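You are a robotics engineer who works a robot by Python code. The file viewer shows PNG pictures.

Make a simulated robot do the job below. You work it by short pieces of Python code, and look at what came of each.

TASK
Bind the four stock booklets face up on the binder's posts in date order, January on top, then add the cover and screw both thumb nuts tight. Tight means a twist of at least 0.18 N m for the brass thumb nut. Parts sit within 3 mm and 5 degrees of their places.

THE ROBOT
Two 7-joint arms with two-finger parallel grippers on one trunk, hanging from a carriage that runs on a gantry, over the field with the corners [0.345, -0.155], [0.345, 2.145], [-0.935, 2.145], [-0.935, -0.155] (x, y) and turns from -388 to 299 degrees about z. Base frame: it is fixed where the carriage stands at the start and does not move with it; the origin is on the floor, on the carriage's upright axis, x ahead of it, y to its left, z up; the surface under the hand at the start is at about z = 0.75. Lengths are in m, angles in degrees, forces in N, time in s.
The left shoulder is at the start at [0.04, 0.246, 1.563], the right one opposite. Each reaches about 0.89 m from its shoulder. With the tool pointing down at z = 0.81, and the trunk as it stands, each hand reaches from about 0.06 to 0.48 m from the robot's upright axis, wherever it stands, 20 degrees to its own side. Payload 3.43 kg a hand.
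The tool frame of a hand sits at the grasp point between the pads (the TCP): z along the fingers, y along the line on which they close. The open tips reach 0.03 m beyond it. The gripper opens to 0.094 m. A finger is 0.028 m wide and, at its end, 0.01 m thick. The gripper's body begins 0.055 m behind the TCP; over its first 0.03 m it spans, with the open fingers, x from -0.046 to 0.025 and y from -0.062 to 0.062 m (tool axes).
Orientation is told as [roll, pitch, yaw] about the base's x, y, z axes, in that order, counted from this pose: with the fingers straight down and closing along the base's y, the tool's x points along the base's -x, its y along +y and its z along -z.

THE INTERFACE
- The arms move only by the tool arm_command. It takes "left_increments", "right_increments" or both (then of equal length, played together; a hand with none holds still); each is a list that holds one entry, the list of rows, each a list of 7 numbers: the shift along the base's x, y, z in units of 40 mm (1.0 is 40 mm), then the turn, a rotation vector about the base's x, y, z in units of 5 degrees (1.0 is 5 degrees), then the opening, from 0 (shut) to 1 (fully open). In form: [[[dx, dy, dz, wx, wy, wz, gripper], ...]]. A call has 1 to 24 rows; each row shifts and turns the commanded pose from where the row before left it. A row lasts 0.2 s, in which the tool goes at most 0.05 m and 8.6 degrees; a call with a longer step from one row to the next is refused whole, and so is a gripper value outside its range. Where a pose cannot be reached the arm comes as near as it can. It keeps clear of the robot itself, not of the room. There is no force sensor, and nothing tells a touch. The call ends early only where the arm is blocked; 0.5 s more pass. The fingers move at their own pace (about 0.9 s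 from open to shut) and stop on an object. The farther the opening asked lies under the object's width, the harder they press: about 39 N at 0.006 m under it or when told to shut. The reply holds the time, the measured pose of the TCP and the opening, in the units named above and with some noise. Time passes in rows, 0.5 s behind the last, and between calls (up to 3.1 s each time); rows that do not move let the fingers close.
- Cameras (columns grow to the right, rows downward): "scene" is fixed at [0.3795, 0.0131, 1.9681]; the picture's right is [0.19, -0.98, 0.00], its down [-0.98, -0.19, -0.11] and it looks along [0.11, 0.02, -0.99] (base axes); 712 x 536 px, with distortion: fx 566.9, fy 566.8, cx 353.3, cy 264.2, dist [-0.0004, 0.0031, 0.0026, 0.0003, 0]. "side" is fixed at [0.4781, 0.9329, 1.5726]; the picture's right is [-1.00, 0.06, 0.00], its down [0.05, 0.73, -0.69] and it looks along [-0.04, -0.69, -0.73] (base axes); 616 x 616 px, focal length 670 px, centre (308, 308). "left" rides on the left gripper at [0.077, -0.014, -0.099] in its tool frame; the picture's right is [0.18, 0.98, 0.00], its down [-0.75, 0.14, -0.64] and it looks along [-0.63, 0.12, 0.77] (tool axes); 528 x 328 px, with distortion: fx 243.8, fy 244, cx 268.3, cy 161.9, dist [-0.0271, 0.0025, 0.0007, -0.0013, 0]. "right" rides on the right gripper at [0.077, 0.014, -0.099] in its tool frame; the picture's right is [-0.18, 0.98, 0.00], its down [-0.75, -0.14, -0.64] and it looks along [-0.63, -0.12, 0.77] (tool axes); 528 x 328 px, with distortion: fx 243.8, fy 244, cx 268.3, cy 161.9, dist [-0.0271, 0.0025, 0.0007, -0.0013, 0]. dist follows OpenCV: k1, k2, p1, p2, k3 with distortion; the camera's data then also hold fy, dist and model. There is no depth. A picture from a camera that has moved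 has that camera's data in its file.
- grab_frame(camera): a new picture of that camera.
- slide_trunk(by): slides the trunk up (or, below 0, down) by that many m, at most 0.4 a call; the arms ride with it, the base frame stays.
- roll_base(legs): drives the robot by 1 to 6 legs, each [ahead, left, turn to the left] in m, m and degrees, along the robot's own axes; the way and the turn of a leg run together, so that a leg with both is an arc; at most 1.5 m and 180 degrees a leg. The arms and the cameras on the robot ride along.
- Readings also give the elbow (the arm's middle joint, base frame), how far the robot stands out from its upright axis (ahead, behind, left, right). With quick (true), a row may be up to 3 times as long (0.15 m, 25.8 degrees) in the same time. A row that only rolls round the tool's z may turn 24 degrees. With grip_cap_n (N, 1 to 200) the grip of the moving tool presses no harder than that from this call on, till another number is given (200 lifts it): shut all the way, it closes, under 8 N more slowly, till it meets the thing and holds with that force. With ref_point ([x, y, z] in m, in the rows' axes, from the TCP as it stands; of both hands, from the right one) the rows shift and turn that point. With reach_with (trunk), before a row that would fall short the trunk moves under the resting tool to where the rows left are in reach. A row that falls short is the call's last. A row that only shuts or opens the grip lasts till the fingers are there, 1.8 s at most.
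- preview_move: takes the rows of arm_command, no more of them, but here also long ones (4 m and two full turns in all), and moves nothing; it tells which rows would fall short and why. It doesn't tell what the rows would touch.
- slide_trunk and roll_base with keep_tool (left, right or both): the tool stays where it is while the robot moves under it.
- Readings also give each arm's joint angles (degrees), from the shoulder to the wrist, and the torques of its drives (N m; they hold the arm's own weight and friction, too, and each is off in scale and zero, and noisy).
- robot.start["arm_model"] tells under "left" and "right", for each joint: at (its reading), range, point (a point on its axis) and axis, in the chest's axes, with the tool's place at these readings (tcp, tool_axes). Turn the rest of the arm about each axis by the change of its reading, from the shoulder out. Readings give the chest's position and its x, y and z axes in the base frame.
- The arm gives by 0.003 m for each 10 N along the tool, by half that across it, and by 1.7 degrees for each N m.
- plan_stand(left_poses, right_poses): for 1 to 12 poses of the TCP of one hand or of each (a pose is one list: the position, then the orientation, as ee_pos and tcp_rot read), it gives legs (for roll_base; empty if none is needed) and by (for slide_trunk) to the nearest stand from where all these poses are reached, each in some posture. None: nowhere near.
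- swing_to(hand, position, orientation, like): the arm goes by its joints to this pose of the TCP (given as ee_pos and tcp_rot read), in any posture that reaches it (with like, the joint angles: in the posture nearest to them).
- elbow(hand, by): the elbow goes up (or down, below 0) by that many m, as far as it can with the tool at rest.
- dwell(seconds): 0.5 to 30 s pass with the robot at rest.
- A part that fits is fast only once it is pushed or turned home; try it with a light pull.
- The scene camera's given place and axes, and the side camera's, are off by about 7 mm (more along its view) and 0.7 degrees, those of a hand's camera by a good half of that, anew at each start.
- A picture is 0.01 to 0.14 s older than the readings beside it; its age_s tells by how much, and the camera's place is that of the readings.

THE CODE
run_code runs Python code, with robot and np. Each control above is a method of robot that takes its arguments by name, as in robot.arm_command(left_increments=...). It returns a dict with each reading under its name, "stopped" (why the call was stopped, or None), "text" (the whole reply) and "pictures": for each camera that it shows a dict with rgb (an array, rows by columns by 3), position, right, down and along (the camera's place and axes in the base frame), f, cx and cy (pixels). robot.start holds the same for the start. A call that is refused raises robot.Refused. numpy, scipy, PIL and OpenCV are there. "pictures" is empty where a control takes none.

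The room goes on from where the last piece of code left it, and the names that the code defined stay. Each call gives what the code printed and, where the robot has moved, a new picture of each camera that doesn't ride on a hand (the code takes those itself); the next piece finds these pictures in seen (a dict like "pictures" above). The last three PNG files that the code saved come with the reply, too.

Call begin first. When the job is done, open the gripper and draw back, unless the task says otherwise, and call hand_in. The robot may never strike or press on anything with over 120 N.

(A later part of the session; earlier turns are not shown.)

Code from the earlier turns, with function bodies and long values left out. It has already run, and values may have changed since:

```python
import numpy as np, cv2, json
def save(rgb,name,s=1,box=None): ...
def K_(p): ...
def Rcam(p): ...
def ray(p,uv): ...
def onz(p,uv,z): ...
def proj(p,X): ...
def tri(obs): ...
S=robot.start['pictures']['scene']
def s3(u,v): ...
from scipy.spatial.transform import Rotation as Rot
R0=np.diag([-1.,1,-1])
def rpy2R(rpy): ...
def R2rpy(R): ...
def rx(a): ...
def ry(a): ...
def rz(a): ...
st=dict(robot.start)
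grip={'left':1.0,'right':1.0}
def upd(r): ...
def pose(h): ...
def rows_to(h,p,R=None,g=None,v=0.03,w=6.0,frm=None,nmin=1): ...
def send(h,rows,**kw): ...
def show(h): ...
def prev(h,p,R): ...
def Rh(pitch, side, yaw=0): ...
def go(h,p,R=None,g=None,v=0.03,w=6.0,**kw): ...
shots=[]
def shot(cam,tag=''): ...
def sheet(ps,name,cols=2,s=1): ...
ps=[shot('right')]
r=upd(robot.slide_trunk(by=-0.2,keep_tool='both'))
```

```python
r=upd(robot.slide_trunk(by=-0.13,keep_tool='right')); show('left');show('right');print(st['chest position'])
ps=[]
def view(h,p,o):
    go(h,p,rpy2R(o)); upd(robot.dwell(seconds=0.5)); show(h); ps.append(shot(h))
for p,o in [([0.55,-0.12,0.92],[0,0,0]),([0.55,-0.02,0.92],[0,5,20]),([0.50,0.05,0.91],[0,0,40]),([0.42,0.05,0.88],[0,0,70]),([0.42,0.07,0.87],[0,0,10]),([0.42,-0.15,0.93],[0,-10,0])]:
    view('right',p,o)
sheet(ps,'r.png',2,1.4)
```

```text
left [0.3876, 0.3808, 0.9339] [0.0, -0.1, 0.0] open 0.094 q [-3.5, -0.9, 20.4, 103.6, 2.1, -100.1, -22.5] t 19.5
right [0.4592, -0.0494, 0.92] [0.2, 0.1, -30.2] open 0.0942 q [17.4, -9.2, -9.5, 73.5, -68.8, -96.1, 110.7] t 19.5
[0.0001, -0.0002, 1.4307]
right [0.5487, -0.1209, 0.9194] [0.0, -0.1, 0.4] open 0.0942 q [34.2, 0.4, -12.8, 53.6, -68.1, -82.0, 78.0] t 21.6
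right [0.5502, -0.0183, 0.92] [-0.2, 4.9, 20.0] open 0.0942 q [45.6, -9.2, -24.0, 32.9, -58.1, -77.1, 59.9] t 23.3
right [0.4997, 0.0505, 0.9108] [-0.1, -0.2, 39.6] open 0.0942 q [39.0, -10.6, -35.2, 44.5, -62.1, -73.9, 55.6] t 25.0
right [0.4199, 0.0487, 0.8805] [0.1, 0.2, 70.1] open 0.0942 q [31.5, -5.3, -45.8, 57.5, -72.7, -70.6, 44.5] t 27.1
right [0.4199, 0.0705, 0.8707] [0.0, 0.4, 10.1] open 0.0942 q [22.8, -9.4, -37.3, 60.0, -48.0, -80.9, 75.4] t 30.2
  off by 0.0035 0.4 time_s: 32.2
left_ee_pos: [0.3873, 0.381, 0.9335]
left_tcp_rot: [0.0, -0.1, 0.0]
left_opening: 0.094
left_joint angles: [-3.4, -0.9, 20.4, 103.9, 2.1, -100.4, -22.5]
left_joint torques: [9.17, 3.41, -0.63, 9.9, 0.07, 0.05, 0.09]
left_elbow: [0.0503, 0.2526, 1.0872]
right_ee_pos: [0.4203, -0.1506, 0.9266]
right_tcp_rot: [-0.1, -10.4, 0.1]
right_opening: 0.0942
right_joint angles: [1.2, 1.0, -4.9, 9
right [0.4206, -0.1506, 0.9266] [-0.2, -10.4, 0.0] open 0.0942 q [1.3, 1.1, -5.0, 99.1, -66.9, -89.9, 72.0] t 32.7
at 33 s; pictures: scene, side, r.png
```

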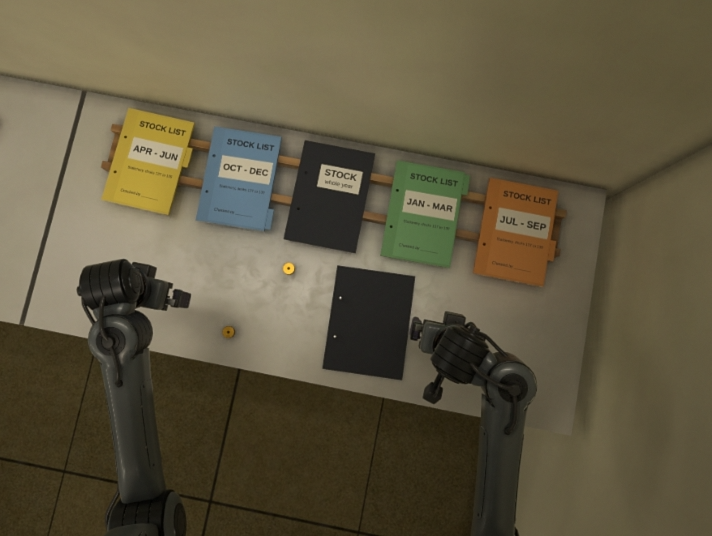

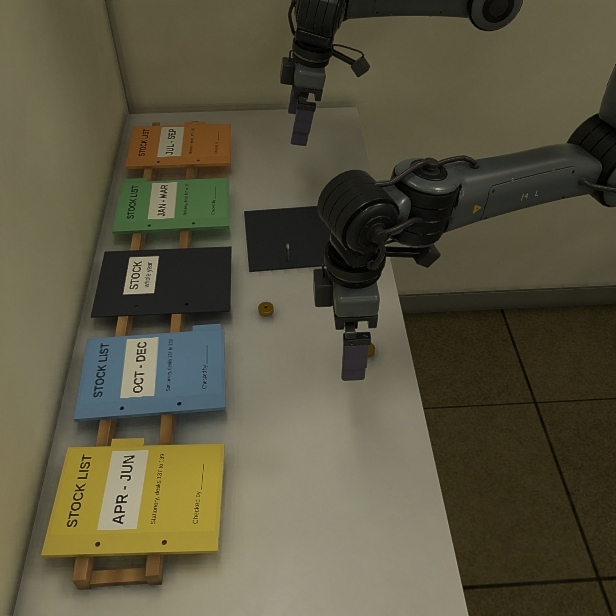

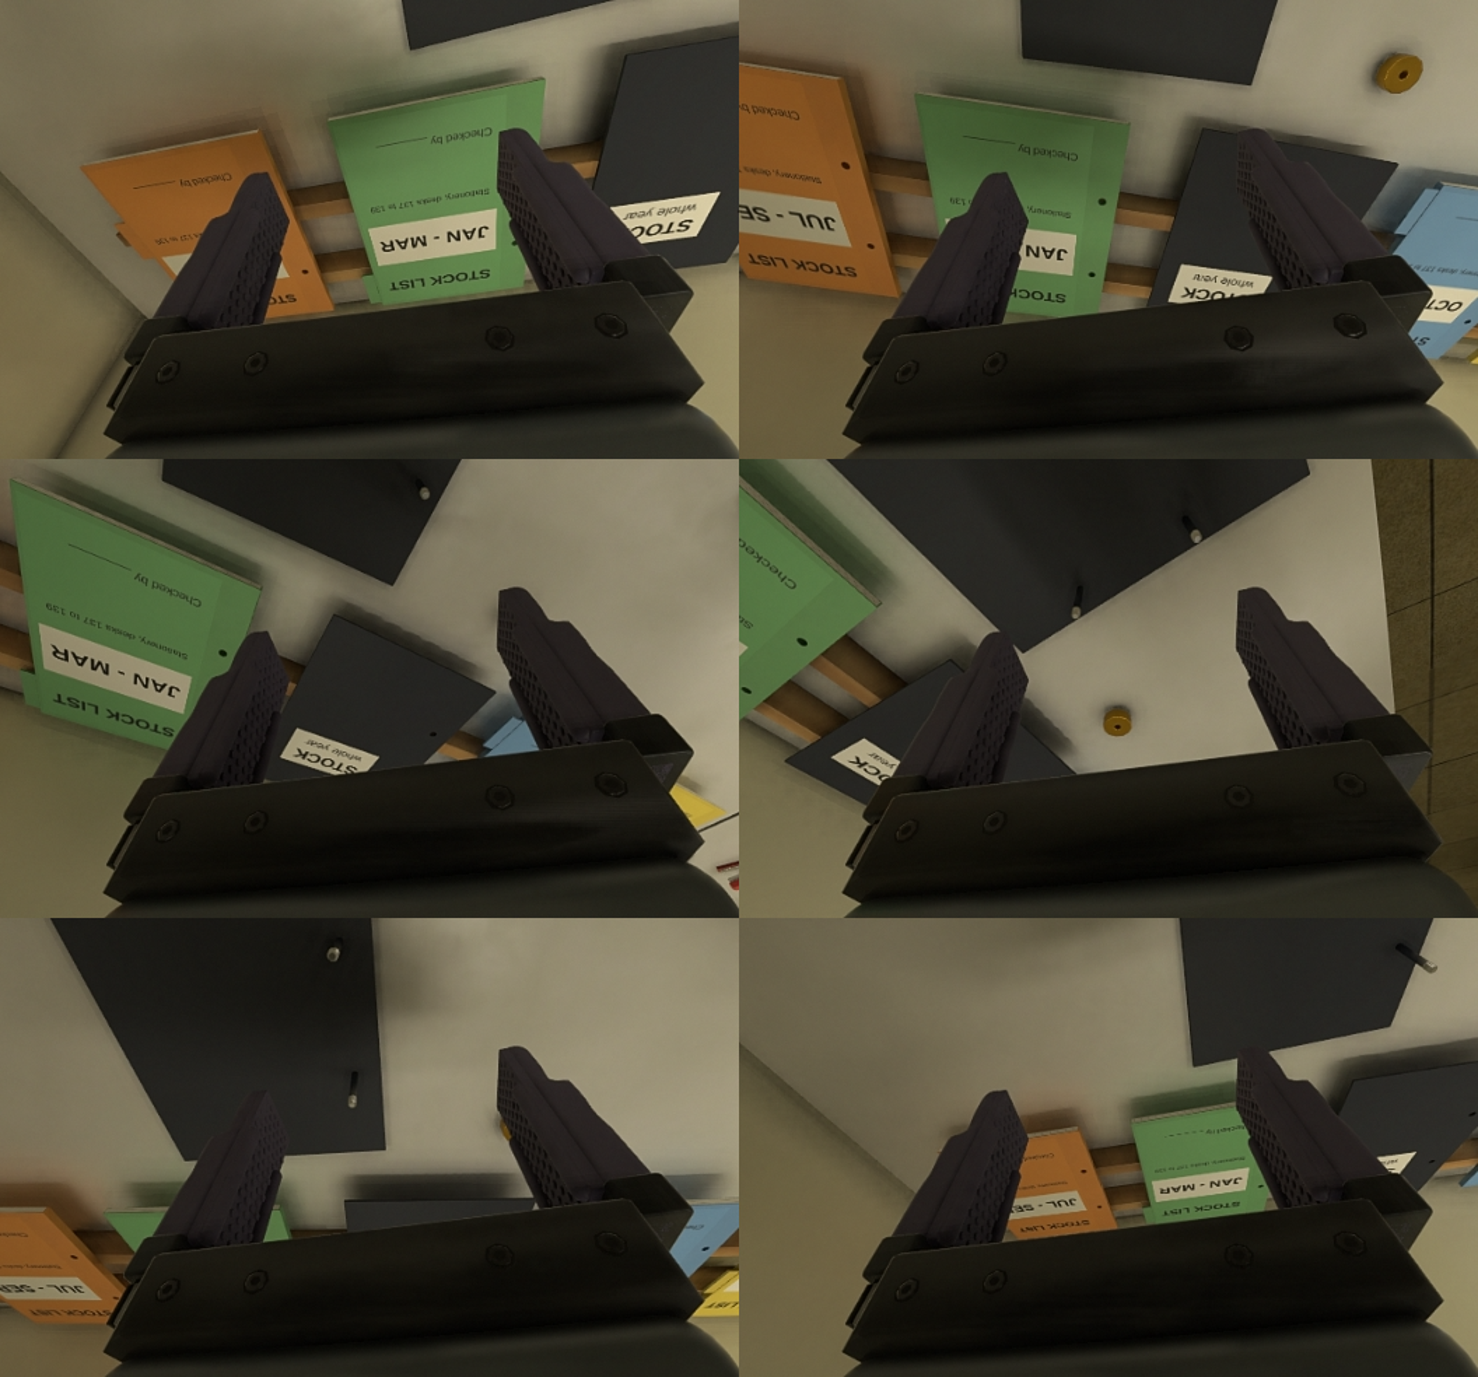

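```python
ps=[]
for p,o in [([0.55,0.45,0.92],[0,0,0]),([0.55,0.30,0.92],[0,0,-20]),([0.48,0.22,0.92],[0,0,-50]),([0.40,0.18,0.90],[0,0,-80]),([0.36,0.12,0.88],[0,0,-20]),([0.38,0.10,0.88],[0,0,30]),([0.42,0.12,0.88],[0,0,80]),([0.41,0.10,0.87],[-20,0,90])]:
    view('left',p,o)
sheet(ps,'l.png',2,1.4)
```

```text
left [0.5484, 0.4505, 0.9201] [0.0, 0.0, 0.0] open 0.094 q [26.3, 10.0, 19.4, 61.6, 0.9, -89.6, -22.7] t 34.8
left [0.5499, 0.2991, 0.9203] [0.2, 0.0, -19.8] open 0.094 q [20.8, 2.2, 5.9, 71.9, -2.9, -92.7, -23.4] t 36.9
left [0.4797, 0.2195, 0.9197] [-0.2, 0.0, -50.3] open 0.094 q [8.4, -1.8, 1.0, 88.3, -15.0, -97.0, -36.1] t 39.0
left [0.4011, 0.1797, 0.9006] [0.2, 0.0, -79.9] open 0.094 q [-3.8, -2.4, -2.5, 98.9, -27.7, -95.6, -50.0] t 40.9
left [0.3592, 0.1201, 0.879] [0.0, 0.1, -19.9] open 0.094 q [-7.6, 3.1, -21.8, 100.0, 2.0, -91.9, 0.0] t 43.9
left [0.3799, 0.0996, 0.8803] [-0.1, 0.3, 29.6] open 0.094 q [-2.2, 2.0, -28.8, 94.9, 24.8, -92.3, 33.7] t 46.5
left [0.4203, 0.1202, 0.8812] [0.0, 0.0, 80.1] open 0.094 q [4.6, -0.9, -27.6, 86.7, 45.9, -91.7, 61.8] t 49.2
left [0.4106, 0.1004, 0.8692] [-20.2, -0.1, 90.1] open 0.094 q [-9.6, -8.7, -22.8, 94.6, 43.0, -62.5, 66.8] t 50.9
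at 51 s; pictures: scene, side, l.png
```

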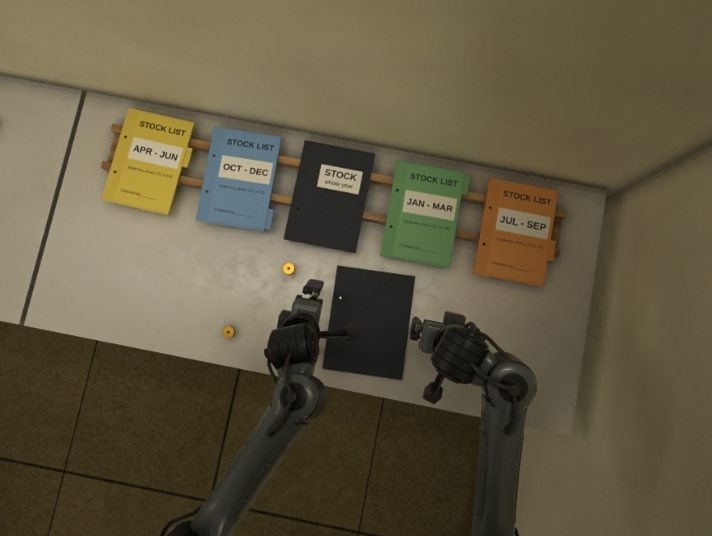

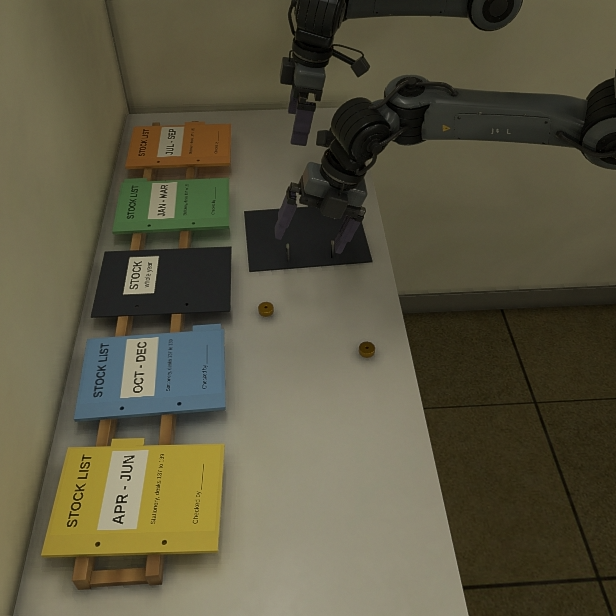

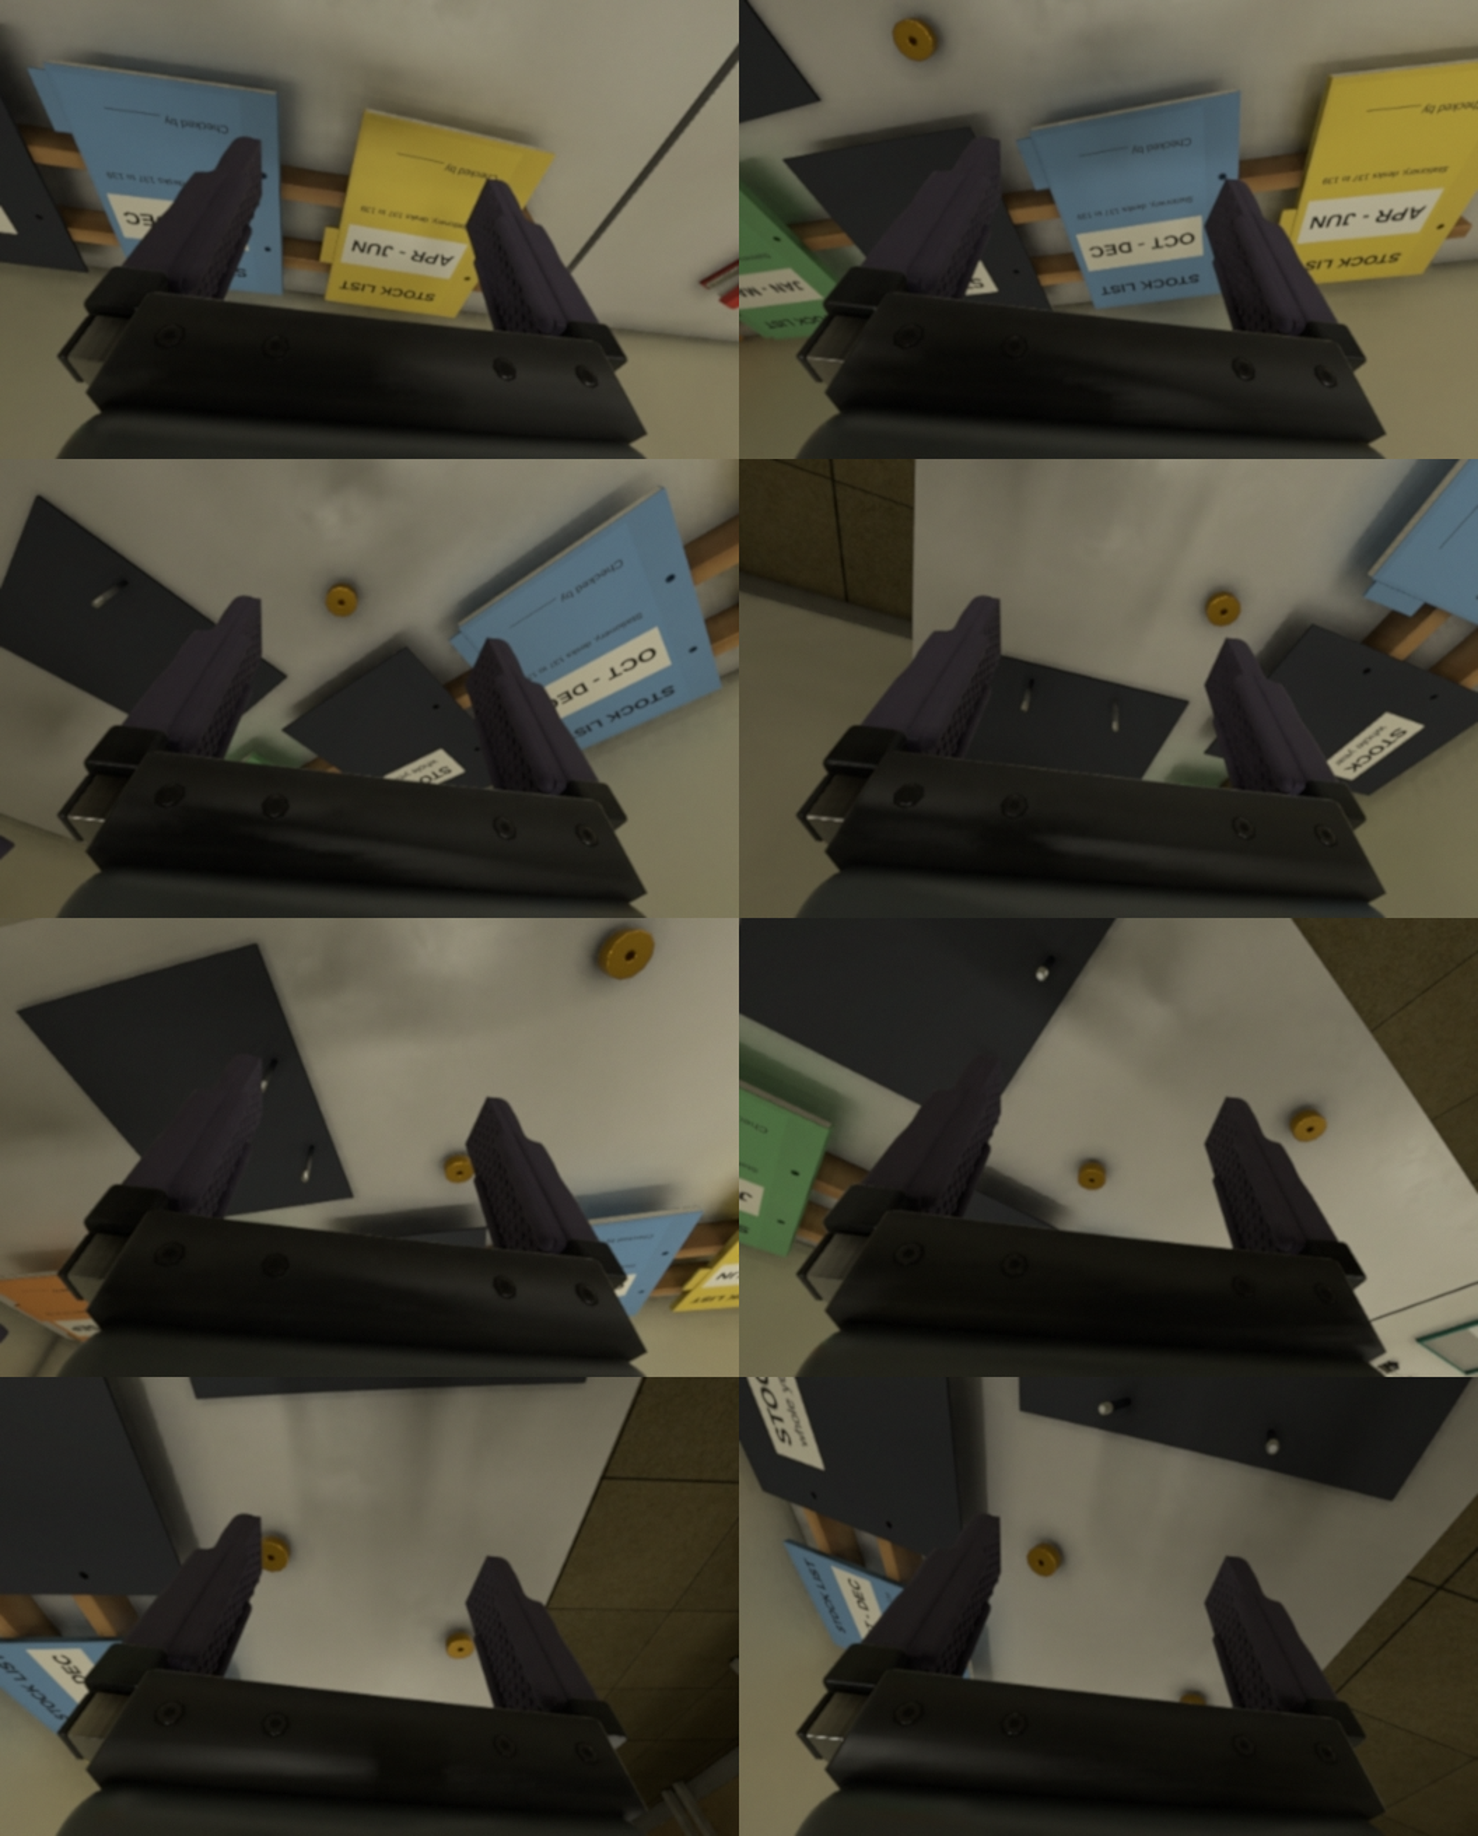

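```python
for i in range(3):
    p=robot.grab_frame(camera='left')['pictures']['left']; print(p['position'],p['along'],p['right'])
raw={0:dict(nA=(632,57),gn=(425,218),gf=(432,268),cn=(613,189),of=(280,288),FL=(511,103),FR=(343,141),p1=(501,37)),
1:dict(nA=(1334,155),FL=(1201,196),p1=(1177,148),p2=(1157,13)),
2:dict(NL=(438,519),NR=(212,578),p2=(435,640),p1=(451,733)),
3:dict(NL=(1129,546),NR=(903,531),nB=(1387,635),p2=(1097,652),p1=(1093,740),on=(829,833)),
4:dict(NL=(390,1003),NR=(164,987),nB=(647,1094),on=(86,1290)),
5:dict(FR=(939,950),FL=(1068,1140),NL=(1327,1047),nA=(1133,1209),gn=(885,1111),gf=(810,1143),p1=(1135,1124)),
6:dict(FR=(354,1551),on=(188,1614),p2=(643,1441)),7:dict(FR=(1132,1557),FL=(1312,1414)),
8:dict(FR=(410,49),of=(305,271)),
9:dict(FR=(1022,58),FL=(1252,85),nA=(1403,74),on=(845,165),of=(870,246),gn=(1102,202),gf=(1091,275)),
10:dict(FL=(393,586),p1=(425,493),gn=(222,653),cn=(433,734)),
11:dict(FL=(1023,652),NL=(1310,474),p1=(1075,613),p2=(1196,537),nA=(1118,726),gn=(802,642),gf=(746,690)),
12:dict(FL=(385,1149),FR=(187,1160),p1=(352,1102),p2=(333,955),on=(75,1258),of=(102,1296),bn=(705,1249)),
13:dict(FR=(1194,1066),FL=(1390,1026),p1=(1432,967),on=(1083,1185),of=(1097,1210),cn=(1431,1162)),
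14:dict(bf=(268,249),yf=(467,279),cf=(39,217)),
15:dict(nA=(912,41),FL=(820,100),bn=(1222,177),yf=(1440,226),gn=(777,239),cf=(1016,271)),
16:dict(NL=(38,495),FL=(287,677),nA=(341,602),bn=(670,578),bf=(692,649),cn=(436,706),cf=(477,748),p2=(97,603)),
17:dict(FL=(1189,702),nA=(1223,611),cn=(1367,671),cf=(1433,697),p2=(1024,708),p1=(1115,727)),
18:dict(NL=(257,943),NR=(17,1012),FL=(353,1197),nB=(630,955),nA=(459,1172),bn=(665,1253),p1=(305,1178)),
19:dict(nA=(1091,1180),nB=(1310,1129),gn=(795,1173),gf=(780,1221),p1=(1042,973)),
20:dict(FL=(196,1398),nA=(271,1557),nB=(460,1649),cn=(84,1575)),
21:dict(FL=(1020,1411),NL=(1393,1500),nA=(1043,1561),cn=(889,1524),cf=(814,1495),p1=(1105,1408),p2=(1272,1446))}
from scipy import ndimage as ndi
def gray(p): 
    if 'g' not in p: p['g']=np.asarray(p['rgb']).astype(float)@np.array([.3,.55,.15])
    return p['g']
def dot(p,uv,r=4.5,sign=1):
    g=gray(p); uv=np.array(uv,float)
    for _ in range(5):
        x0,y0=np.round(uv).astype(int); n=int(r+3)
        ys,xs=np.mgrid[max(0,y0-n):min(g.shape[0],y0+n+1),max(0,x0-n):min(g.shape[1],x0+n+1)]
        d=np.hypot(xs-uv[0],ys-uv[1]); G=g[ys,xs]*sign
        bg=np.median(G[(d>r)&(d<r+2)]); lo=G[d<=r].min()
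        w=np.clip((bg-G)/(bg-lo+1e-6)-0.25,0,0.55)*(d<=r)
        if w.sum()==0: break
        uv=np.array([(w*xs).sum(),(w*ys).sum()])/w.sum()
    return uv
obs=[]
for i,dd in raw.items():
    for k,(X,Y) in dd.items():
        uv=np.array([((X+.5)/1.4-.5)%528,((Y+.5)/1.4-.5)%328])
        if k in('FL','FR','NL','NR'): s=0.6
        elif k[0]=='p': s=1.2
        else:
            u2=dot(shots[i],uv)
            if np.linalg.norm(u2-uv)>1.5: print('far',i,k,u2-uv)
            uv=u2; s=0.3
        obs.append((i,k,uv,s))
Sx=shot('scene');Dx=shot('side')
for k,uv in dict(yf=(136,171),yn=(105,275),bf=(402,226),bn=(381,334),gf=(952,330),gn=(933,440),of=(1231,383),on=(1213,492),cn=(655,386),nA=(626,565),nB=(445,756)).items():
    obs.append((Sx['id'],k,dot(Sx,s3(*uv),3),0.3))
for k,uv in dict(FL=(773,557),NL=(729,864),NR=(967,898),p1=(781,653),p2=(765,769)).items(): obs.append((Sx['id'],k,np.array(s3(*uv)),0.7))
d4=lambda u,v:(80+(u+.5)/4-.5,110+(v+.5)/4-.5)
for k,uv in dict(yf=(97.5,544),yn=(164,542.5),bf=(122,408),bn=(179,404),gf=d4(277,462),gn=d4(454,453),of=d4(314,207),on=d4(473,202),cn=d4(427,777),nA=d4(743,789),nB=d4(1148,951)).items():
    obs.append((Dx['id'],k,dot(Dx,uv,3.3),0.3))
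for k,uv in dict(FL=(678,646),FR=(657,405),p1=(831,540),p2=(1011,526)).items(): obs.append((Dx['id'],k,np.array(d4(*uv)),0.7))
from scipy.optimize import least_squares
cal={c:np.zeros(6) for c in('left','right','scene','side')}
def corr(p,c=None,e=None):
    if c is None: c=cal[p['cam']]
    if e is not None: c=c+e
    R=Rcam(p); q=dict(p); q['position']=np.array(p['position'])+R@c[:3]
    R2=R@Rot.from_rotvec(c[3:]).as_matrix(); q['right'],q['down'],q['along']=R2.T; return q
def fproj(p,X):
    Xc=(np.atleast_2d(X)-p['position'])@np.stack([p['right'],p['down'],p['along']],1)
    x=Xc[:,0]/Xc[:,2];y=Xc[:,1]/Xc[:,2];k1,k2,p1,p2,k3=p.get('dist',np.zeros(5));r2=x*x+y*y;f=1+k1*r2+k2*r2*r2
    xd=x*f+2*p1*x*y+p2*(r2+2*x*x);yd=y*f+p1*(r2+2*y*y)+2*p2*x*y
    return np.stack([p['f']*xd+p['cx'],p.get('fy',p['f'])*yd+p['cy']],1)
def bundle(obs):
    keys=sorted({o[1] for o in obs}); cams=list(cal)
    X0=np.array([tri([(corr(shots[o[0]]),o[2]) for o in obs if o[1]==k])[0] for k in keys])
    ids=sorted({o[0] for o in obs}); by={i:[o for o in obs if o[0]==i] for i in ids}
    def res(x,det=False):
        C=x[:24].reshape(4,6);X=x[24:].reshape(-1,3);out=[];dd=[]
        for i in ids:
            q=corr(shots[i],C[cams.index(shots[i]['cam'])])
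            e=fproj(q,X[[keys.index(o[1]) for o in by[i]]])-np.array([o[2] for o in by[i]])
            out.append((e/np.array([o[3] for o in by[i]])[:,None]).ravel()); dd+= [(i,o[1],ee) for o,ee in zip(by[i],e)]
        sg=np.array([[.003]*3+[.006]*3]*2+[[.007]*3+[.01]*3]*2)
        out.append((C/sg).ravel())
        return dd if det else np.concatenate(out)
    s=least_squares(res,np.r_[np.concatenate([cal[c] for c in cams]),X0.ravel()],loss='soft_l1',x_scale=0.001)
    cov=np.linalg.inv(s.jac.T@s.jac); sd=np.sqrt(np.diag(cov))
    for j,c in enumerate(cams):
        cal[c]=s.x[6*j:6*j+6]; print(c,cal[c][:3]*1e3,np.degrees(cal[c][3:]),'sd',sd[6*j:6*j+3]*1e3)
    dd=res(s.x,True); print('rms',np.sqrt(np.mean([e@e for _,_,e in dd])),[(i,k,np.round(e,1)) for i,k,e in dd if np.linalg.norm(e)>1.3])
    return dict(zip(keys,s.x[24:].reshape(-1,3)))
W=bundle(obs)
for k,v in W.items(): print(k,v)
for a,b in[('p1','p2'),('gf','gn'),('of','on'),('bf','bn'),('yf','yn'),('cf','cn'),('FL','NL'),('FL','FR')]:
    d=W[a]-W[b];print(a,b,np.linalg.norm(d).round(4),np.degrees(np.arctan2(d[1],d[0])).round(2))
```

```text
[0.3901 0.0238 0.9667] [ 0.1519  0.6311 -0.7607] [-0.9224 -0.1861 -0.3385]
[0.3901 0.0238 0.9667] [ 0.1519  0.6311 -0.7607] [-0.9224 -0.1861 -0.3385]
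[0.3901 0.0238 0.9667] [ 0.1519  0.6311 -0.7607] [-0.9224 -0.1861 -0.3385]
far 12 of [-0.3195 -2.1988]
far 13 of [ 1.6446 -2.1415]
far 15 bn [1.6429 1.0922]
far 21 nA [-1.4551  1.4784]
left [ 1.4012 -4.5484 -0.7878] [ 0.0935  0.2696 -0.2102] sd [0.4425 0.817  0.6441]
right [-3.0937 -2.6495  3.1186] [0.0222 0.0131 0.0442] sd [0.51   0.6785 0.6429]
scene [ 0.6874 -2.4718  2.789 ] [ 0.7196  0.1018 -0.3236] sd [4.4759 5.8714 1.6044]
side [ 3.8826  7.2698 -0.7335] [-0.041   0.1056 -0.0895] sd [3.1932 2.4685 1.832 ]
rms 8.680686110195758 [(1, 'nA', array([-1.9,  1.9])), (1, 'FL', array([-1.3,  1.2])), (1, 'p1', array([-1.9,  1.7])), (1, 'p2', array([-1.6,  2.9])), (2, 'NL', array([-2.2, -1.4])), (2, 'p2', array([-1.4, -1.4])), (2, 'p1', array([-1.9, -2.8])), (3, 'on', array([-1.6,  0.4])), (4, 'on', array([ 0.1, -1.5])), (5, 'NL', array([-1.8,  0.5])), (6, 'FR', array([-1.3,  0.9])), (6, 'on', array([-1.2,  0.7])), (6, 'p2', array([-2.2,  1.7])), (9, 'FR', array([ 1.7, -2. ])), (9, 'FL', array([-0.4, -1.5])), (9, 'on', array([ 0.4, -1.6])), (9, 'gn', array([ 0.8, -1.3])), (9, 'gf', array([ 0.7, -1.2])), (11, 'p2', array([2. , 0.5])), (12, 'of', array([10.2,  4.2])), (13, 'on', array([-0.1, -9.9])), (13, 'cn', array([ 30.2, -33.5])), (15, 'bn', array([-1.3, -1.1])), (18, 'p1', array([ 0.2, -2.4])), (19, 'nA', array([-1.2,  0.5])), (19, 'nB', array([-1.3,  1.2])), (19, 'gn', array([-1.3,  0.5])), (19, 'p1', array([-47.9,  80.3])), (21, 'NL', array([-1.6,  0.4])), (21, 'p2', array([0.7, 1.6]))]
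FL [0.5222 0.0732 0.7518]
FR [ 0.5319 -0.0954  0.7508]
NL [0.302  0.061  0.7512]
NR [ 0.3118 -0.1054  0.7554]
bf [0.7003 0.3787 0.7853]
bn [0.6204 0.3762 0.7864]
cf [0.7014 0.1775 0.7824]
cn [0.6222 0.1773 0.7823]
gf [ 0.7018 -0.0213  0.7861]
gn [ 0.6212 -0.023   0.7866]
nA [0.4944 0.1735 0.7632]
nB [0.338  0.2706 0.7626]
of [ 0.7029 -0.2228  0.7868]
on [ 0.6226 -0.2225  0.7868]
p1 [0.4527 0.0518 0.7889]
p2 [0.3728 0.0476 0.7903]
yf [0.704  0.5765 0.786 ]
yn [0.6244 0.5789 0.7852]
p1 p2 0.08 2.99
gf gn 0.0806 1.23
of on 0.0803 -0.18
bf bn 0.0799 1.75
yf yn 0.0796 -1.72
cf cn 0.0792 0.13
FL NL 0.2205 3.18
FL FR 0.1689 93.29
at 51 s; pictures: none, as the robot has not moved
```

```python
bad={(12,'of'),(13,'on'),(13,'of'),(13,'cn'),(19,'p1'),(15,'bn')}
obs=[o for o in obs if (o[0],o[1]) not in bad]
def bundle2(obs,sp=0.0005,sr=0.002):
    keys=sorted({o[1] for o in obs}); cams=list(cal)
    X0=np.array([tri([(corr(shots[o[0]]),o[2]) for o in obs if o[1]==k])[0] for k in keys])
    ids=sorted({o[0] for o in obs}); by={i:[o for o in obs if o[0]==i] for i in ids}; n=len(ids)
    def res(x,det=False):
        C=x[:24].reshape(4,6);E=x[24:24+6*n].reshape(n,6);X=x[24+6*n:].reshape(-1,3);out=[];dd=[]
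        for j,i in enumerate(ids):
            q=corr(shots[i],C[cams.index(shots[i]['cam'])],E[j])
            e=fproj(q,X[[keys.index(o[1]) for o in by[i]]])-np.array([o[2] for o in by[i]])
            out.append((e/np.array([o[3] for o in by[i]])[:,None]).ravel()); dd+= [(i,o[1],ee) for o,ee in zip(by[i],e)]
        sg=np.array([[.003]*3+[.005]*3]*2+[[.007]*3+[.01]*3]*2)
        out.append((C/sg).ravel()); out.append((E/np.array([sp]*3+[sr]*3)).ravel())
        return dd if det else np.concatenate(out)
    s=least_squares(res,np.r_[np.concatenate([cal[c] for c in cams]),np.zeros(6*n),X0.ravel()],loss='soft_l1',x_scale=0.001,max_nfev=25)
    sd=np.sqrt(np.diag(np.linalg.inv(s.jac.T@s.jac)))
    for j,c in enumerate(cams):
        cal[c]=s.x[6*j:6*j+6]; print(c,cal[c][:3]*1e3,np.degrees(cal[c][3:]),'sd',sd[6*j:6*j+3]*1e3)
    E=s.x[24:24+6*n].reshape(n,6); print('pose err rms',E[:,:3].std()*1e3,np.degrees(E[:,3:].std()))
    dd=res(s.x,True); print('rms',np.sqrt(np.mean([e@e for _,_,e in dd])),[(i,k,np.round(e,1)) for i,k,e in dd if np.linalg.norm(e)>1.3])
    return dict(zip(keys,s.x[24+6*n:].reshape(-1,3)))
W=bundle2(obs)
for k,v in W.items(): print(k,v)
for i in (1,2,9,12,21):
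    p=shots[i]; t,Rr=p['tcp']; print(i,(np.array(p['position'])-t)@Rr, np.array(p['along'])@Rr)
def crop(p,X,half=30,s=8,gain=1):
    uv=fproj(corr(p),X)[0] if len(X)==3 else np.array(X)
    M=np.array([[1/s,0,uv[0]-half],[0,1/s,uv[1]-half]])
    im=cv2.warpAffine(np.asarray(p['rgb']).astype(np.uint8),M,(int(2*half*s),int(2*half*s)),flags=cv2.INTER_CUBIC|cv2.WARP_INVERSE_MAP)
    return (255*np.clip(im/255*gain,0,1)**0.7).astype(np.uint8)
sheet([crop(shots[i],W[k],25,8,1.5) for i,k in[(6,'p2'),(13,'p1'),(12,'p2'),(11,'p1'),(9,'nA'),(11,'nA'),(11,'gn'),(9,'on')]],'c.png',4)
```

```text
left [ 0.9712 -3.1107 -0.9326] [ 0.2231  0.2436 -0.091 ] sd [0.4765 1.1689 1.2447]
right [-2.4813 -0.9756  2.5441] [ 0.2185 -0.1507  0.1151] sd [0.6191 1.1044 1.2995]
scene [ 1.9227 -3.8347  4.0248] [ 0.635   0.0427 -0.2385] sd [4.7763 6.2378 2.5354]
side [3.3195 7.0553 0.6982] [-0.0086  0.1193  0.0162] sd [3.4522 3.0745 2.451 ]
pose err rms 0.3369729288927627 0.06255128885446222
rms 0.37246499855196197 [(2, 'p1', array([-0.5, -1.2]))]
FL [0.5222 0.0733 0.7529]
FR [ 0.5315 -0.0952  0.7527]
NL [0.3018 0.0614 0.7528]
NR [ 0.3113 -0.1074  0.7538]
bf [0.7002 0.378  0.7868]
bn [0.6204 0.3753 0.7871]
cf [0.7018 0.177  0.7833]
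cn [0.6219 0.177  0.7834]
gf [ 0.7008 -0.0218  0.7879]
gn [ 0.6209 -0.0231  0.7879]
nA [0.4945 0.1733 0.7644]
nB [0.3386 0.2705 0.7635]
of [ 0.7018 -0.2221  0.7882]
on [ 0.6219 -0.222   0.7883]
p1 [0.4527 0.0518 0.7909]
p2 [0.3731 0.0477 0.7915]
yf [0.7043 0.5752 0.787 ]
yn [0.6248 0.5778 0.7863]
1 [ 0.08    0.0143 -0.0999] [-0.6302 -0.1172  0.7675]
2 [ 0.0758  0.0135 -0.0996] [-0.6311 -0.1174  0.7667]
9 [ 0.0777  0.0134 -0.1   ] [-0.6321 -0.119   0.7657]
12 [ 0.0782  0.013  -0.0975] [-0.6323 -0.117   0.7659]
21 [ 0.0764 -0.0143 -0.0988] [-0.6295  0.1195  0.7678]
at 51 s; pictures: c.png
```

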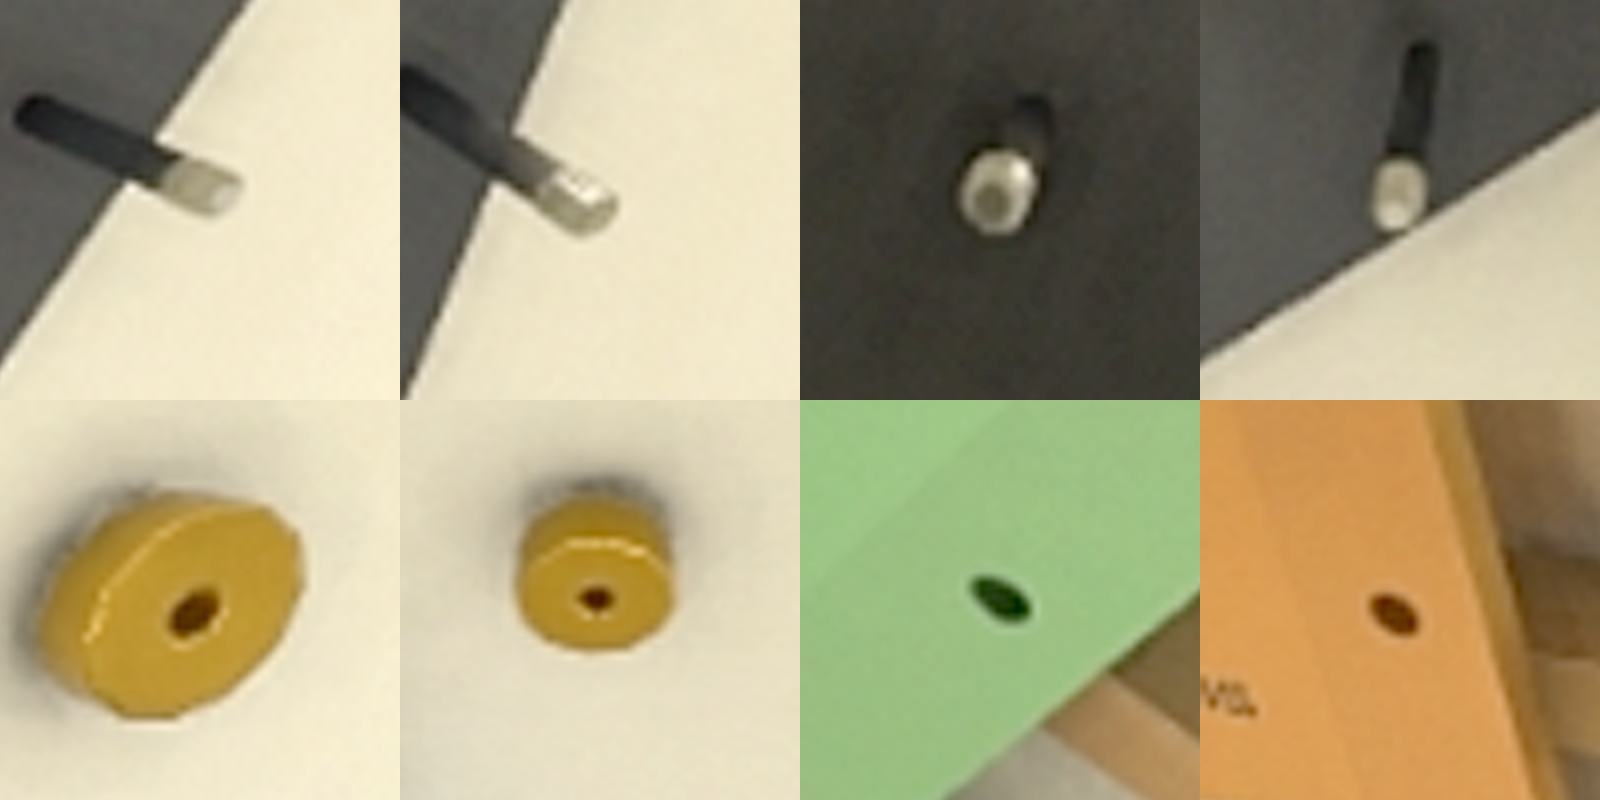

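```python
mount={}
for c in('left','right'):
    P=[(np.array(p['position'])-p['tcp'][0])@p['tcp'][1] for p in shots if p['cam']==c]
    Q=Rot.from_matrix([p['tcp'][1].T@Rcam(p) for p in shots if p['cam']==c]); m=Q.mean()
    mount[c]=(np.mean(P,0),m.as_matrix()); print(c,np.mean(P,0),np.std(P,0),np.degrees((m.inv()*Q).as_rotvec().std(0)))
def from_tcp(p):
    t,Rr=p['tcp']; a,M=mount[p['cam']]
    p['position']=t+Rr@a; p['right'],p['down'],p['along']=(Rr@M).T
for p in shots:
    if 'tcp' in p:
        p['orig']={k:np.array(p[k]) for k in('position','right','down','along')}; from_tcp(p)
cal_orig={k:v.copy() for k,v in cal.items()}
W2=bundle2(obs)
for k,v in W2.items(): print(k,v)
```

```text
left [ 0.0774 -0.0146 -0.0983] [0.0009 0.0005 0.0006] [0.0825 0.0727 0.0641]
right [ 0.0778  0.0145 -0.0991] [0.001  0.0012 0.0011] [0.0701 0.0647 0.0983]
left [ 0.8603 -2.331  -1.3623] [ 0.2615  0.2441 -0.0078] sd [0.4724 1.125  1.1935]
right [-3.5625 -0.7635  2.3877] [ 0.2061 -0.0445  0.2316] sd [0.5772 1.0516 1.2516]
scene [ 2.8471 -4.2118  2.0257] [ 0.6351  0.0155 -0.1866] sd [4.7964 6.2973 2.4448]
side [ 1.8138  4.6208 -1.1817] [-0.1155  0.1739  0.0096] sd [3.3973 2.9971 2.4058]
pose err rms 0.23992571534602367 0.049660296619574704
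rms 0.3576570457344794 []
FL [0.5227 0.0731 0.7531]
FR [ 0.532  -0.0958  0.7527]
NL [0.3018 0.0613 0.7529]
NR [ 0.3114 -0.1081  0.7534]
bf [0.7011 0.3782 0.7876]
bn [0.6211 0.3755 0.7879]
cf [0.703  0.1767 0.7834]
cn [0.6228 0.1768 0.7838]
gf [ 0.7015 -0.0224  0.7876]
gn [ 0.6215 -0.0237  0.7877]
nA [0.4951 0.1732 0.7647]
nB [0.3388 0.2706 0.7642]
of [ 0.7025 -0.2231  0.7874]
on [ 0.6223 -0.2227  0.7882]
p1 [0.4532 0.0517 0.791 ]
p2 [0.3735 0.0476 0.7915]
yf [0.7056 0.5753 0.7877]
yn [0.6258 0.578  0.7872]
at 51 s; pictures: none, as the robot has not moved
```

```python
W=W2
def shot(cam,tag=''):
    p=dict(robot.grab_frame(camera=cam)['pictures'][cam]); p['cam']=cam;p['tag']=tag
    if cam in('left','right'): p['tcp']=pose(cam); from_tcp(p)
    p['id']=len(shots); shots.append(p); return p
def ontool(p,uv,ax,val,T=None):
    o,d=ray(corr(p),uv); t,Rr=T if T is not None else p['tcp']; o=(o-t)@Rr; d=d@Rr; return o+d*(val-o[ax])/d[ax]
p=shots[0]
for n,uv,x in[('body fl',(216,480),.025),('body fr',(900,402),.025),('body rl',(148,620),.025),('body rr',(1006,547),.025),('tipL in',(384,248),.014),('tipL out',(358,250),.014),('tipR in',(714,186),.014),('tipR out',(748,186),.014)]:
    print(n,ontool(p,(uv[0]/2-.25,uv[1]/2-.25),0,x))
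go('left',[0.45,0.33,0.93],rpy2R([0,0,90]),g=0.3)
upd(robot.dwell(seconds=1)); show('left')
d=shot('side'); uv=fproj(corr(d),pose('left')[0])[0]; print(uv)
save(crop(d,uv+[0,-40],110,5,1.6),'c.png')
```

```text
body fl [ 0.025  -0.0468 -0.057 ]
body fr [ 0.025   0.0463 -0.0577]
body rl [ 0.025  -0.0454 -0.0759]
body rr [ 0.025   0.0462 -0.0759]
tipL in [ 0.014  -0.0462  0.026 ]
tipL out [ 0.014  -0.0548  0.0276]
tipR in [0.014  0.0481 0.0287]
tipR out [0.014  0.0561 0.0254]
left [0.4492, 0.3305, 0.9315] [-0.2, 0.0, 90.0] open 0.0285 q [5.5, 6.2, -0.1, 92.8, 37.1, -100.3, 52.8] t 54.1
[297.5251 304.7612]
at 54 s; pictures: scene, side, c.png
```

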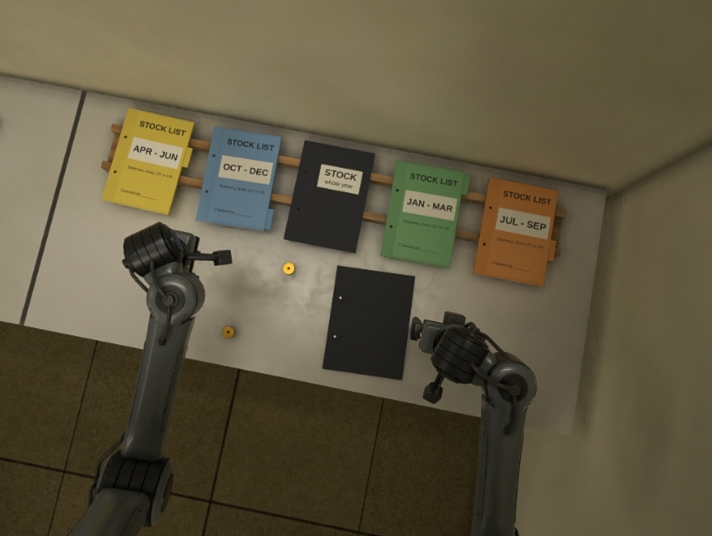

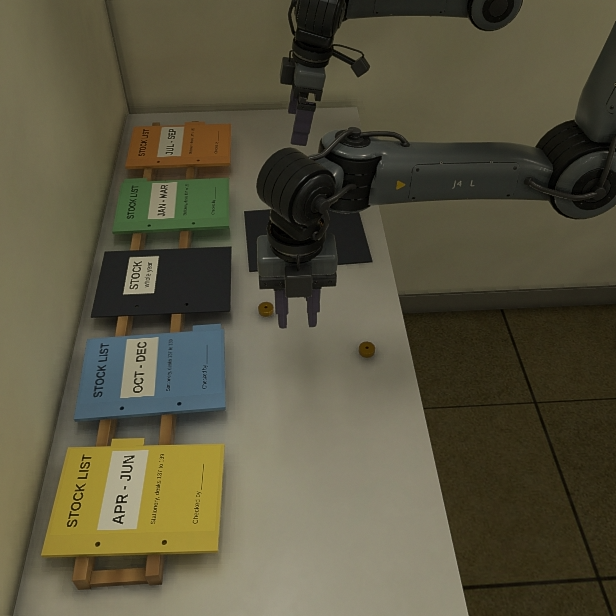

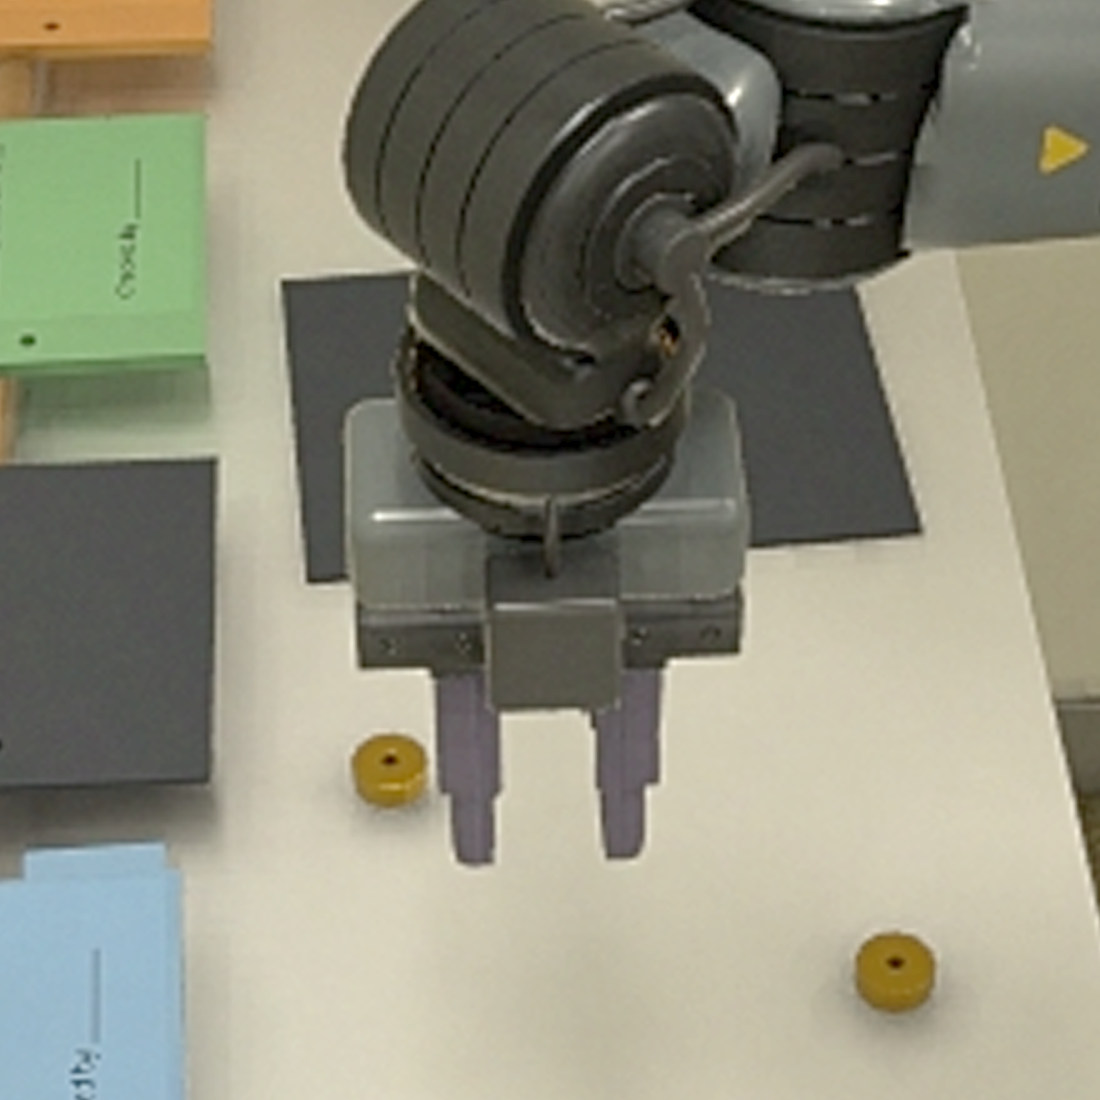

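```python
sh=lambda X,Y:(((X+.5)/1.4-.5)%528,((Y+.5)/1.4-.5)%328)
print('table edge')
for i,uv in[(2,(100,536)),(2,(300,487)),(3,(1000,473)),(3,(1400,533)),(5,(1372,1020)),(11,(1380,580)),(17,(914,560)),(19,(1400,1080))]: print(onz(corr(shots[i]),sh(*uv),0.75))
print('corners')
for n,i,uv,z in[('orange NL',8,(257,133),.7876),('orange NR',8,(81,165),.7876),('green NL',8,(545,80),.7876),('green NR',8,(329,121),.7876),('green NL',9,(1130,126),.7876),('green NR',9,(915,96),.7876),('cover NR',9,(1202,130),.7836),('cover NL',9,(1398,164),.7836),('blue NL',14,(277,94),.7876),('blue NR',14,(47,66),.7876),('yel NR',14,(367,112),.7876),('yel NL',14,(555,156),.7876),('yel FR',14,(326,301),.7876),('yel FL',14,(458,317),.7876)]:
    print(n,onz(corr(shots[i]),sh(*uv),z))
print('rails',onz(corr(shots[8]),sh(570,150),.7805),onz(corr(shots[9]),sh(1145,203),.7805),onz(corr(shots[9]),sh(1145,222),.7805),onz(corr(shots[9]),sh(1125,268),.7805),onz(corr(shots[9]),sh(1125,281),.7805))
AM=robot.start['arm_model']
def fk(h,q,full=False):
    m=AM[h];R=np.eye(3);t=np.zeros(3);P=[]
    for j in range(7):
        a=np.array(m['axis'][j]);a=a/np.linalg.norm(a);p=np.array(m['point'][j]);P.append(R@p+t)
        Rj=Rot.from_rotvec(a*np.radians(q[j]-m['at'][j])).as_matrix()
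        t=t+R@(p-Rj@p);R=R@Rj
    Rt=R@np.array(m['tool_axes']).T; pt=R@np.array(m['tcp'])+t
    return (pt,Rt,np.array(P)) if full else (pt,Rt)
def ik(h,p,R,chest,q0,wq=0.0003):
    rg=np.array(AM[h]['range']);q0=np.clip(np.array(q0,float),rg[:,0]+3.1,rg[:,1]-3.1)
    def f(q):
        a,B=fk(h,q);return np.r_[(a+chest-p)*10,Rot.from_matrix(B@R.T).as_rotvec()*2,(q-q0)*wq]
    s=least_squares(f,q0,bounds=(rg[:,0]+3,rg[:,1]-3));return s.x,np.linalg.norm(s.fun[:6])
print(fk('right',st['right_joint angles'])[0]+st['chest position'],st['right_ee_pos'])
for chest in([-0.12,0.1,1.30],[-0.15,0.1,1.36],[-0.1,0.1,1.38]):
    print(chest)
    for h,p,R,q0 in[('right',[0.30,-0.01,0.78],Rh(0,1),[0,10,0,70,0,0,90]),('right',[0.30,-0.01,0.86],Rh(0,1),[0,10,0,70,0,0,90]),('right',[0.55,-0.285,0.79],Rh(14,1),[0,10,0,70,0,0,90]),('right',[0.55,0.12,0.79],Rh(14,1),[0,10,0,70,0,0,90]),('left',[0.41,0.11,0.87],rpy2R([-25,0,90]),[0,10,-20,90,30,-60,60])]:
        q,e=ik(h,np.array(p),R,np.array(chest),q0);P=fk(h,q,True)[2]+chest;print('  ',h,p,q.round(0),round(e,4),'elbow',P[3].round(2),'j5',P[4].round(2))
```

```text
table edge
[ 0.2668 -0.1779  0.75  ]
[ 0.2659 -0.0246  0.75  ]
[ 0.2652 -0.0343  0.75  ]
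[0.267 0.256 0.75 ]
[0.2703 0.0516 0.75  ]
[0.2699 0.1541 0.75  ]
[0.2685 0.1239 0.75  ]
[0.2699 0.2947 0.75  ]
corners
orange NL [ 0.5574 -0.2118  0.7876]
orange NR [ 0.556  -0.3553  0.7876]
green NL [ 0.5566 -0.014   0.7876]
green NR [ 0.5584 -0.1591  0.7876]
green NL [ 0.558  -0.0125  0.7876]
green NR [ 0.5611 -0.1595  0.7876]
cover NR [0.5535 0.0391 0.7836]
cover NL [0.5527 0.1944 0.7836]
blue NL [0.5552 0.3867 0.7876]
blue NR [0.5629 0.2409 0.7876]
yel NR [0.5563 0.4477 0.7876]
yel NL [0.5626 0.593  0.7876]
yel FR [0.767  0.4396 0.7876]
yel FL [0.7688 0.5888 0.7876]
rails [0.6162 0.0145 0.7805] [0.6216 0.0121 0.7805] [0.6401 0.0161 0.7805] [0.6947 0.0085 0.7805] [0.7114 0.0114 0.7805]
[ 0.4206 -0.1514  0.9279] [0.4196, -0.1511, 0.9272]
[-0.12, 0.1, 1.3]
   right [0.3, -0.01, 0.78] [-23.  -9. -13.  82.  10.  31.  82.] 0.0001 elbow [-0.18 -0.09  0.98] j5 [ 0.04 -0.02  0.82]
   right [0.3, -0.01, 0.86] [-29.  -7. -18. 100.  13.  19.  80.] 0.0001 elbow [-0.21 -0.1   0.99] j5 [ 0.04 -0.01  0.89]
   right [0.55, -0.285, 0.79] [17. 13.  3. 51. -9.  9. 99.] 0.0002 elbow [ 0.05 -0.23  0.99] j5 [ 0.29 -0.28  0.87]
   right [0.55, 0.12, 0.79] [ 41. -17. -96.  10.  36. -25. 169.] 0.0637 elbow [ 0.12 -0.02  1.06] j5 [0.29 0.08 0.85]
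   left [0.41, 0.11, 0.87] [ 19.  -6. -43.  85.  56. -80.  77.] 0.0004 elbow [0.05 0.29 0.99] j5 [0.26 0.09 1.02]
[-0.15, 0.1, 1.36]
   right [0.3, -0.01, 0.78] [-11. -11.  -8.  61.   8.  40.  83.] 0.0002 elbow [-0.14 -0.08  1.03] j5 [ 0.05 -0.02  0.83]
   right [0.3, -0.01, 0.86] [-20.  -9. -13.  84.  11.  26.  82.] 0.0001 elbow [-0.2  -0.09  1.04] j5 [ 0.04 -0.01  0.89]
   right [0.55, -0.285, 0.79] [ 37.  12. -15.  10.  -0.  28. 109.] 0.1623 elbow [ 0.12 -0.21  1.11] j5 [ 0.3  -0.27  0.9 ]
   right [0.55, 0.12, 0.79] [ 41. -20.  27.   5.  -3.  28.  55.] 0.4838 elbow [ 0.12 -0.04  1.13] j5 [0.29 0.06 0.93]
   left [0.41, 0.11, 0.87] [ 17. -16. -28.  71.  44. -64.  75.] 0.0002 elbow [0.01 0.24 1.06] j5 [0.25 0.09 1.04]
[-0.1, 0.1, 1.38]
   right [0.3, -0.01, 0.78] [-16. -10.  -8.  60.   7.  46.  83.] 0.0002 elbow [-0.12 -0.08  1.05] j5 [ 0.06 -0.02  0.84]
   right [0.3, -0.01, 0.86] [-26.  -8. -14.  83.  10.  32.  82.] 0.0001 elbow [-0.18 -0.09  1.07] j5 [ 0.04 -0.02  0.9 ]
   right [0.55, -0.285, 0.79] [ 32.  13. -11.  11.  -1.  34. 106.] 0.0155 elbow [ 0.14 -0.21  1.12] j5 [ 0.31 -0.27  0.89]
   right [0.55, 0.12, 0.79] [ 31. -20.  -7.  15.  15.  25.  89.] 0.3801 elbow [ 0.13 -0.03  1.12] j5 [0.3  0.07 0.92]
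   left [0.41, 0.11, 0.87] [  9. -14. -31.  78.  48. -62.  73.] 0.0002 elbow [0.02 0.25 1.06] j5 [0.25 0.09 1.05]
at 54 s; pictures: none, as the robot has not moved
```

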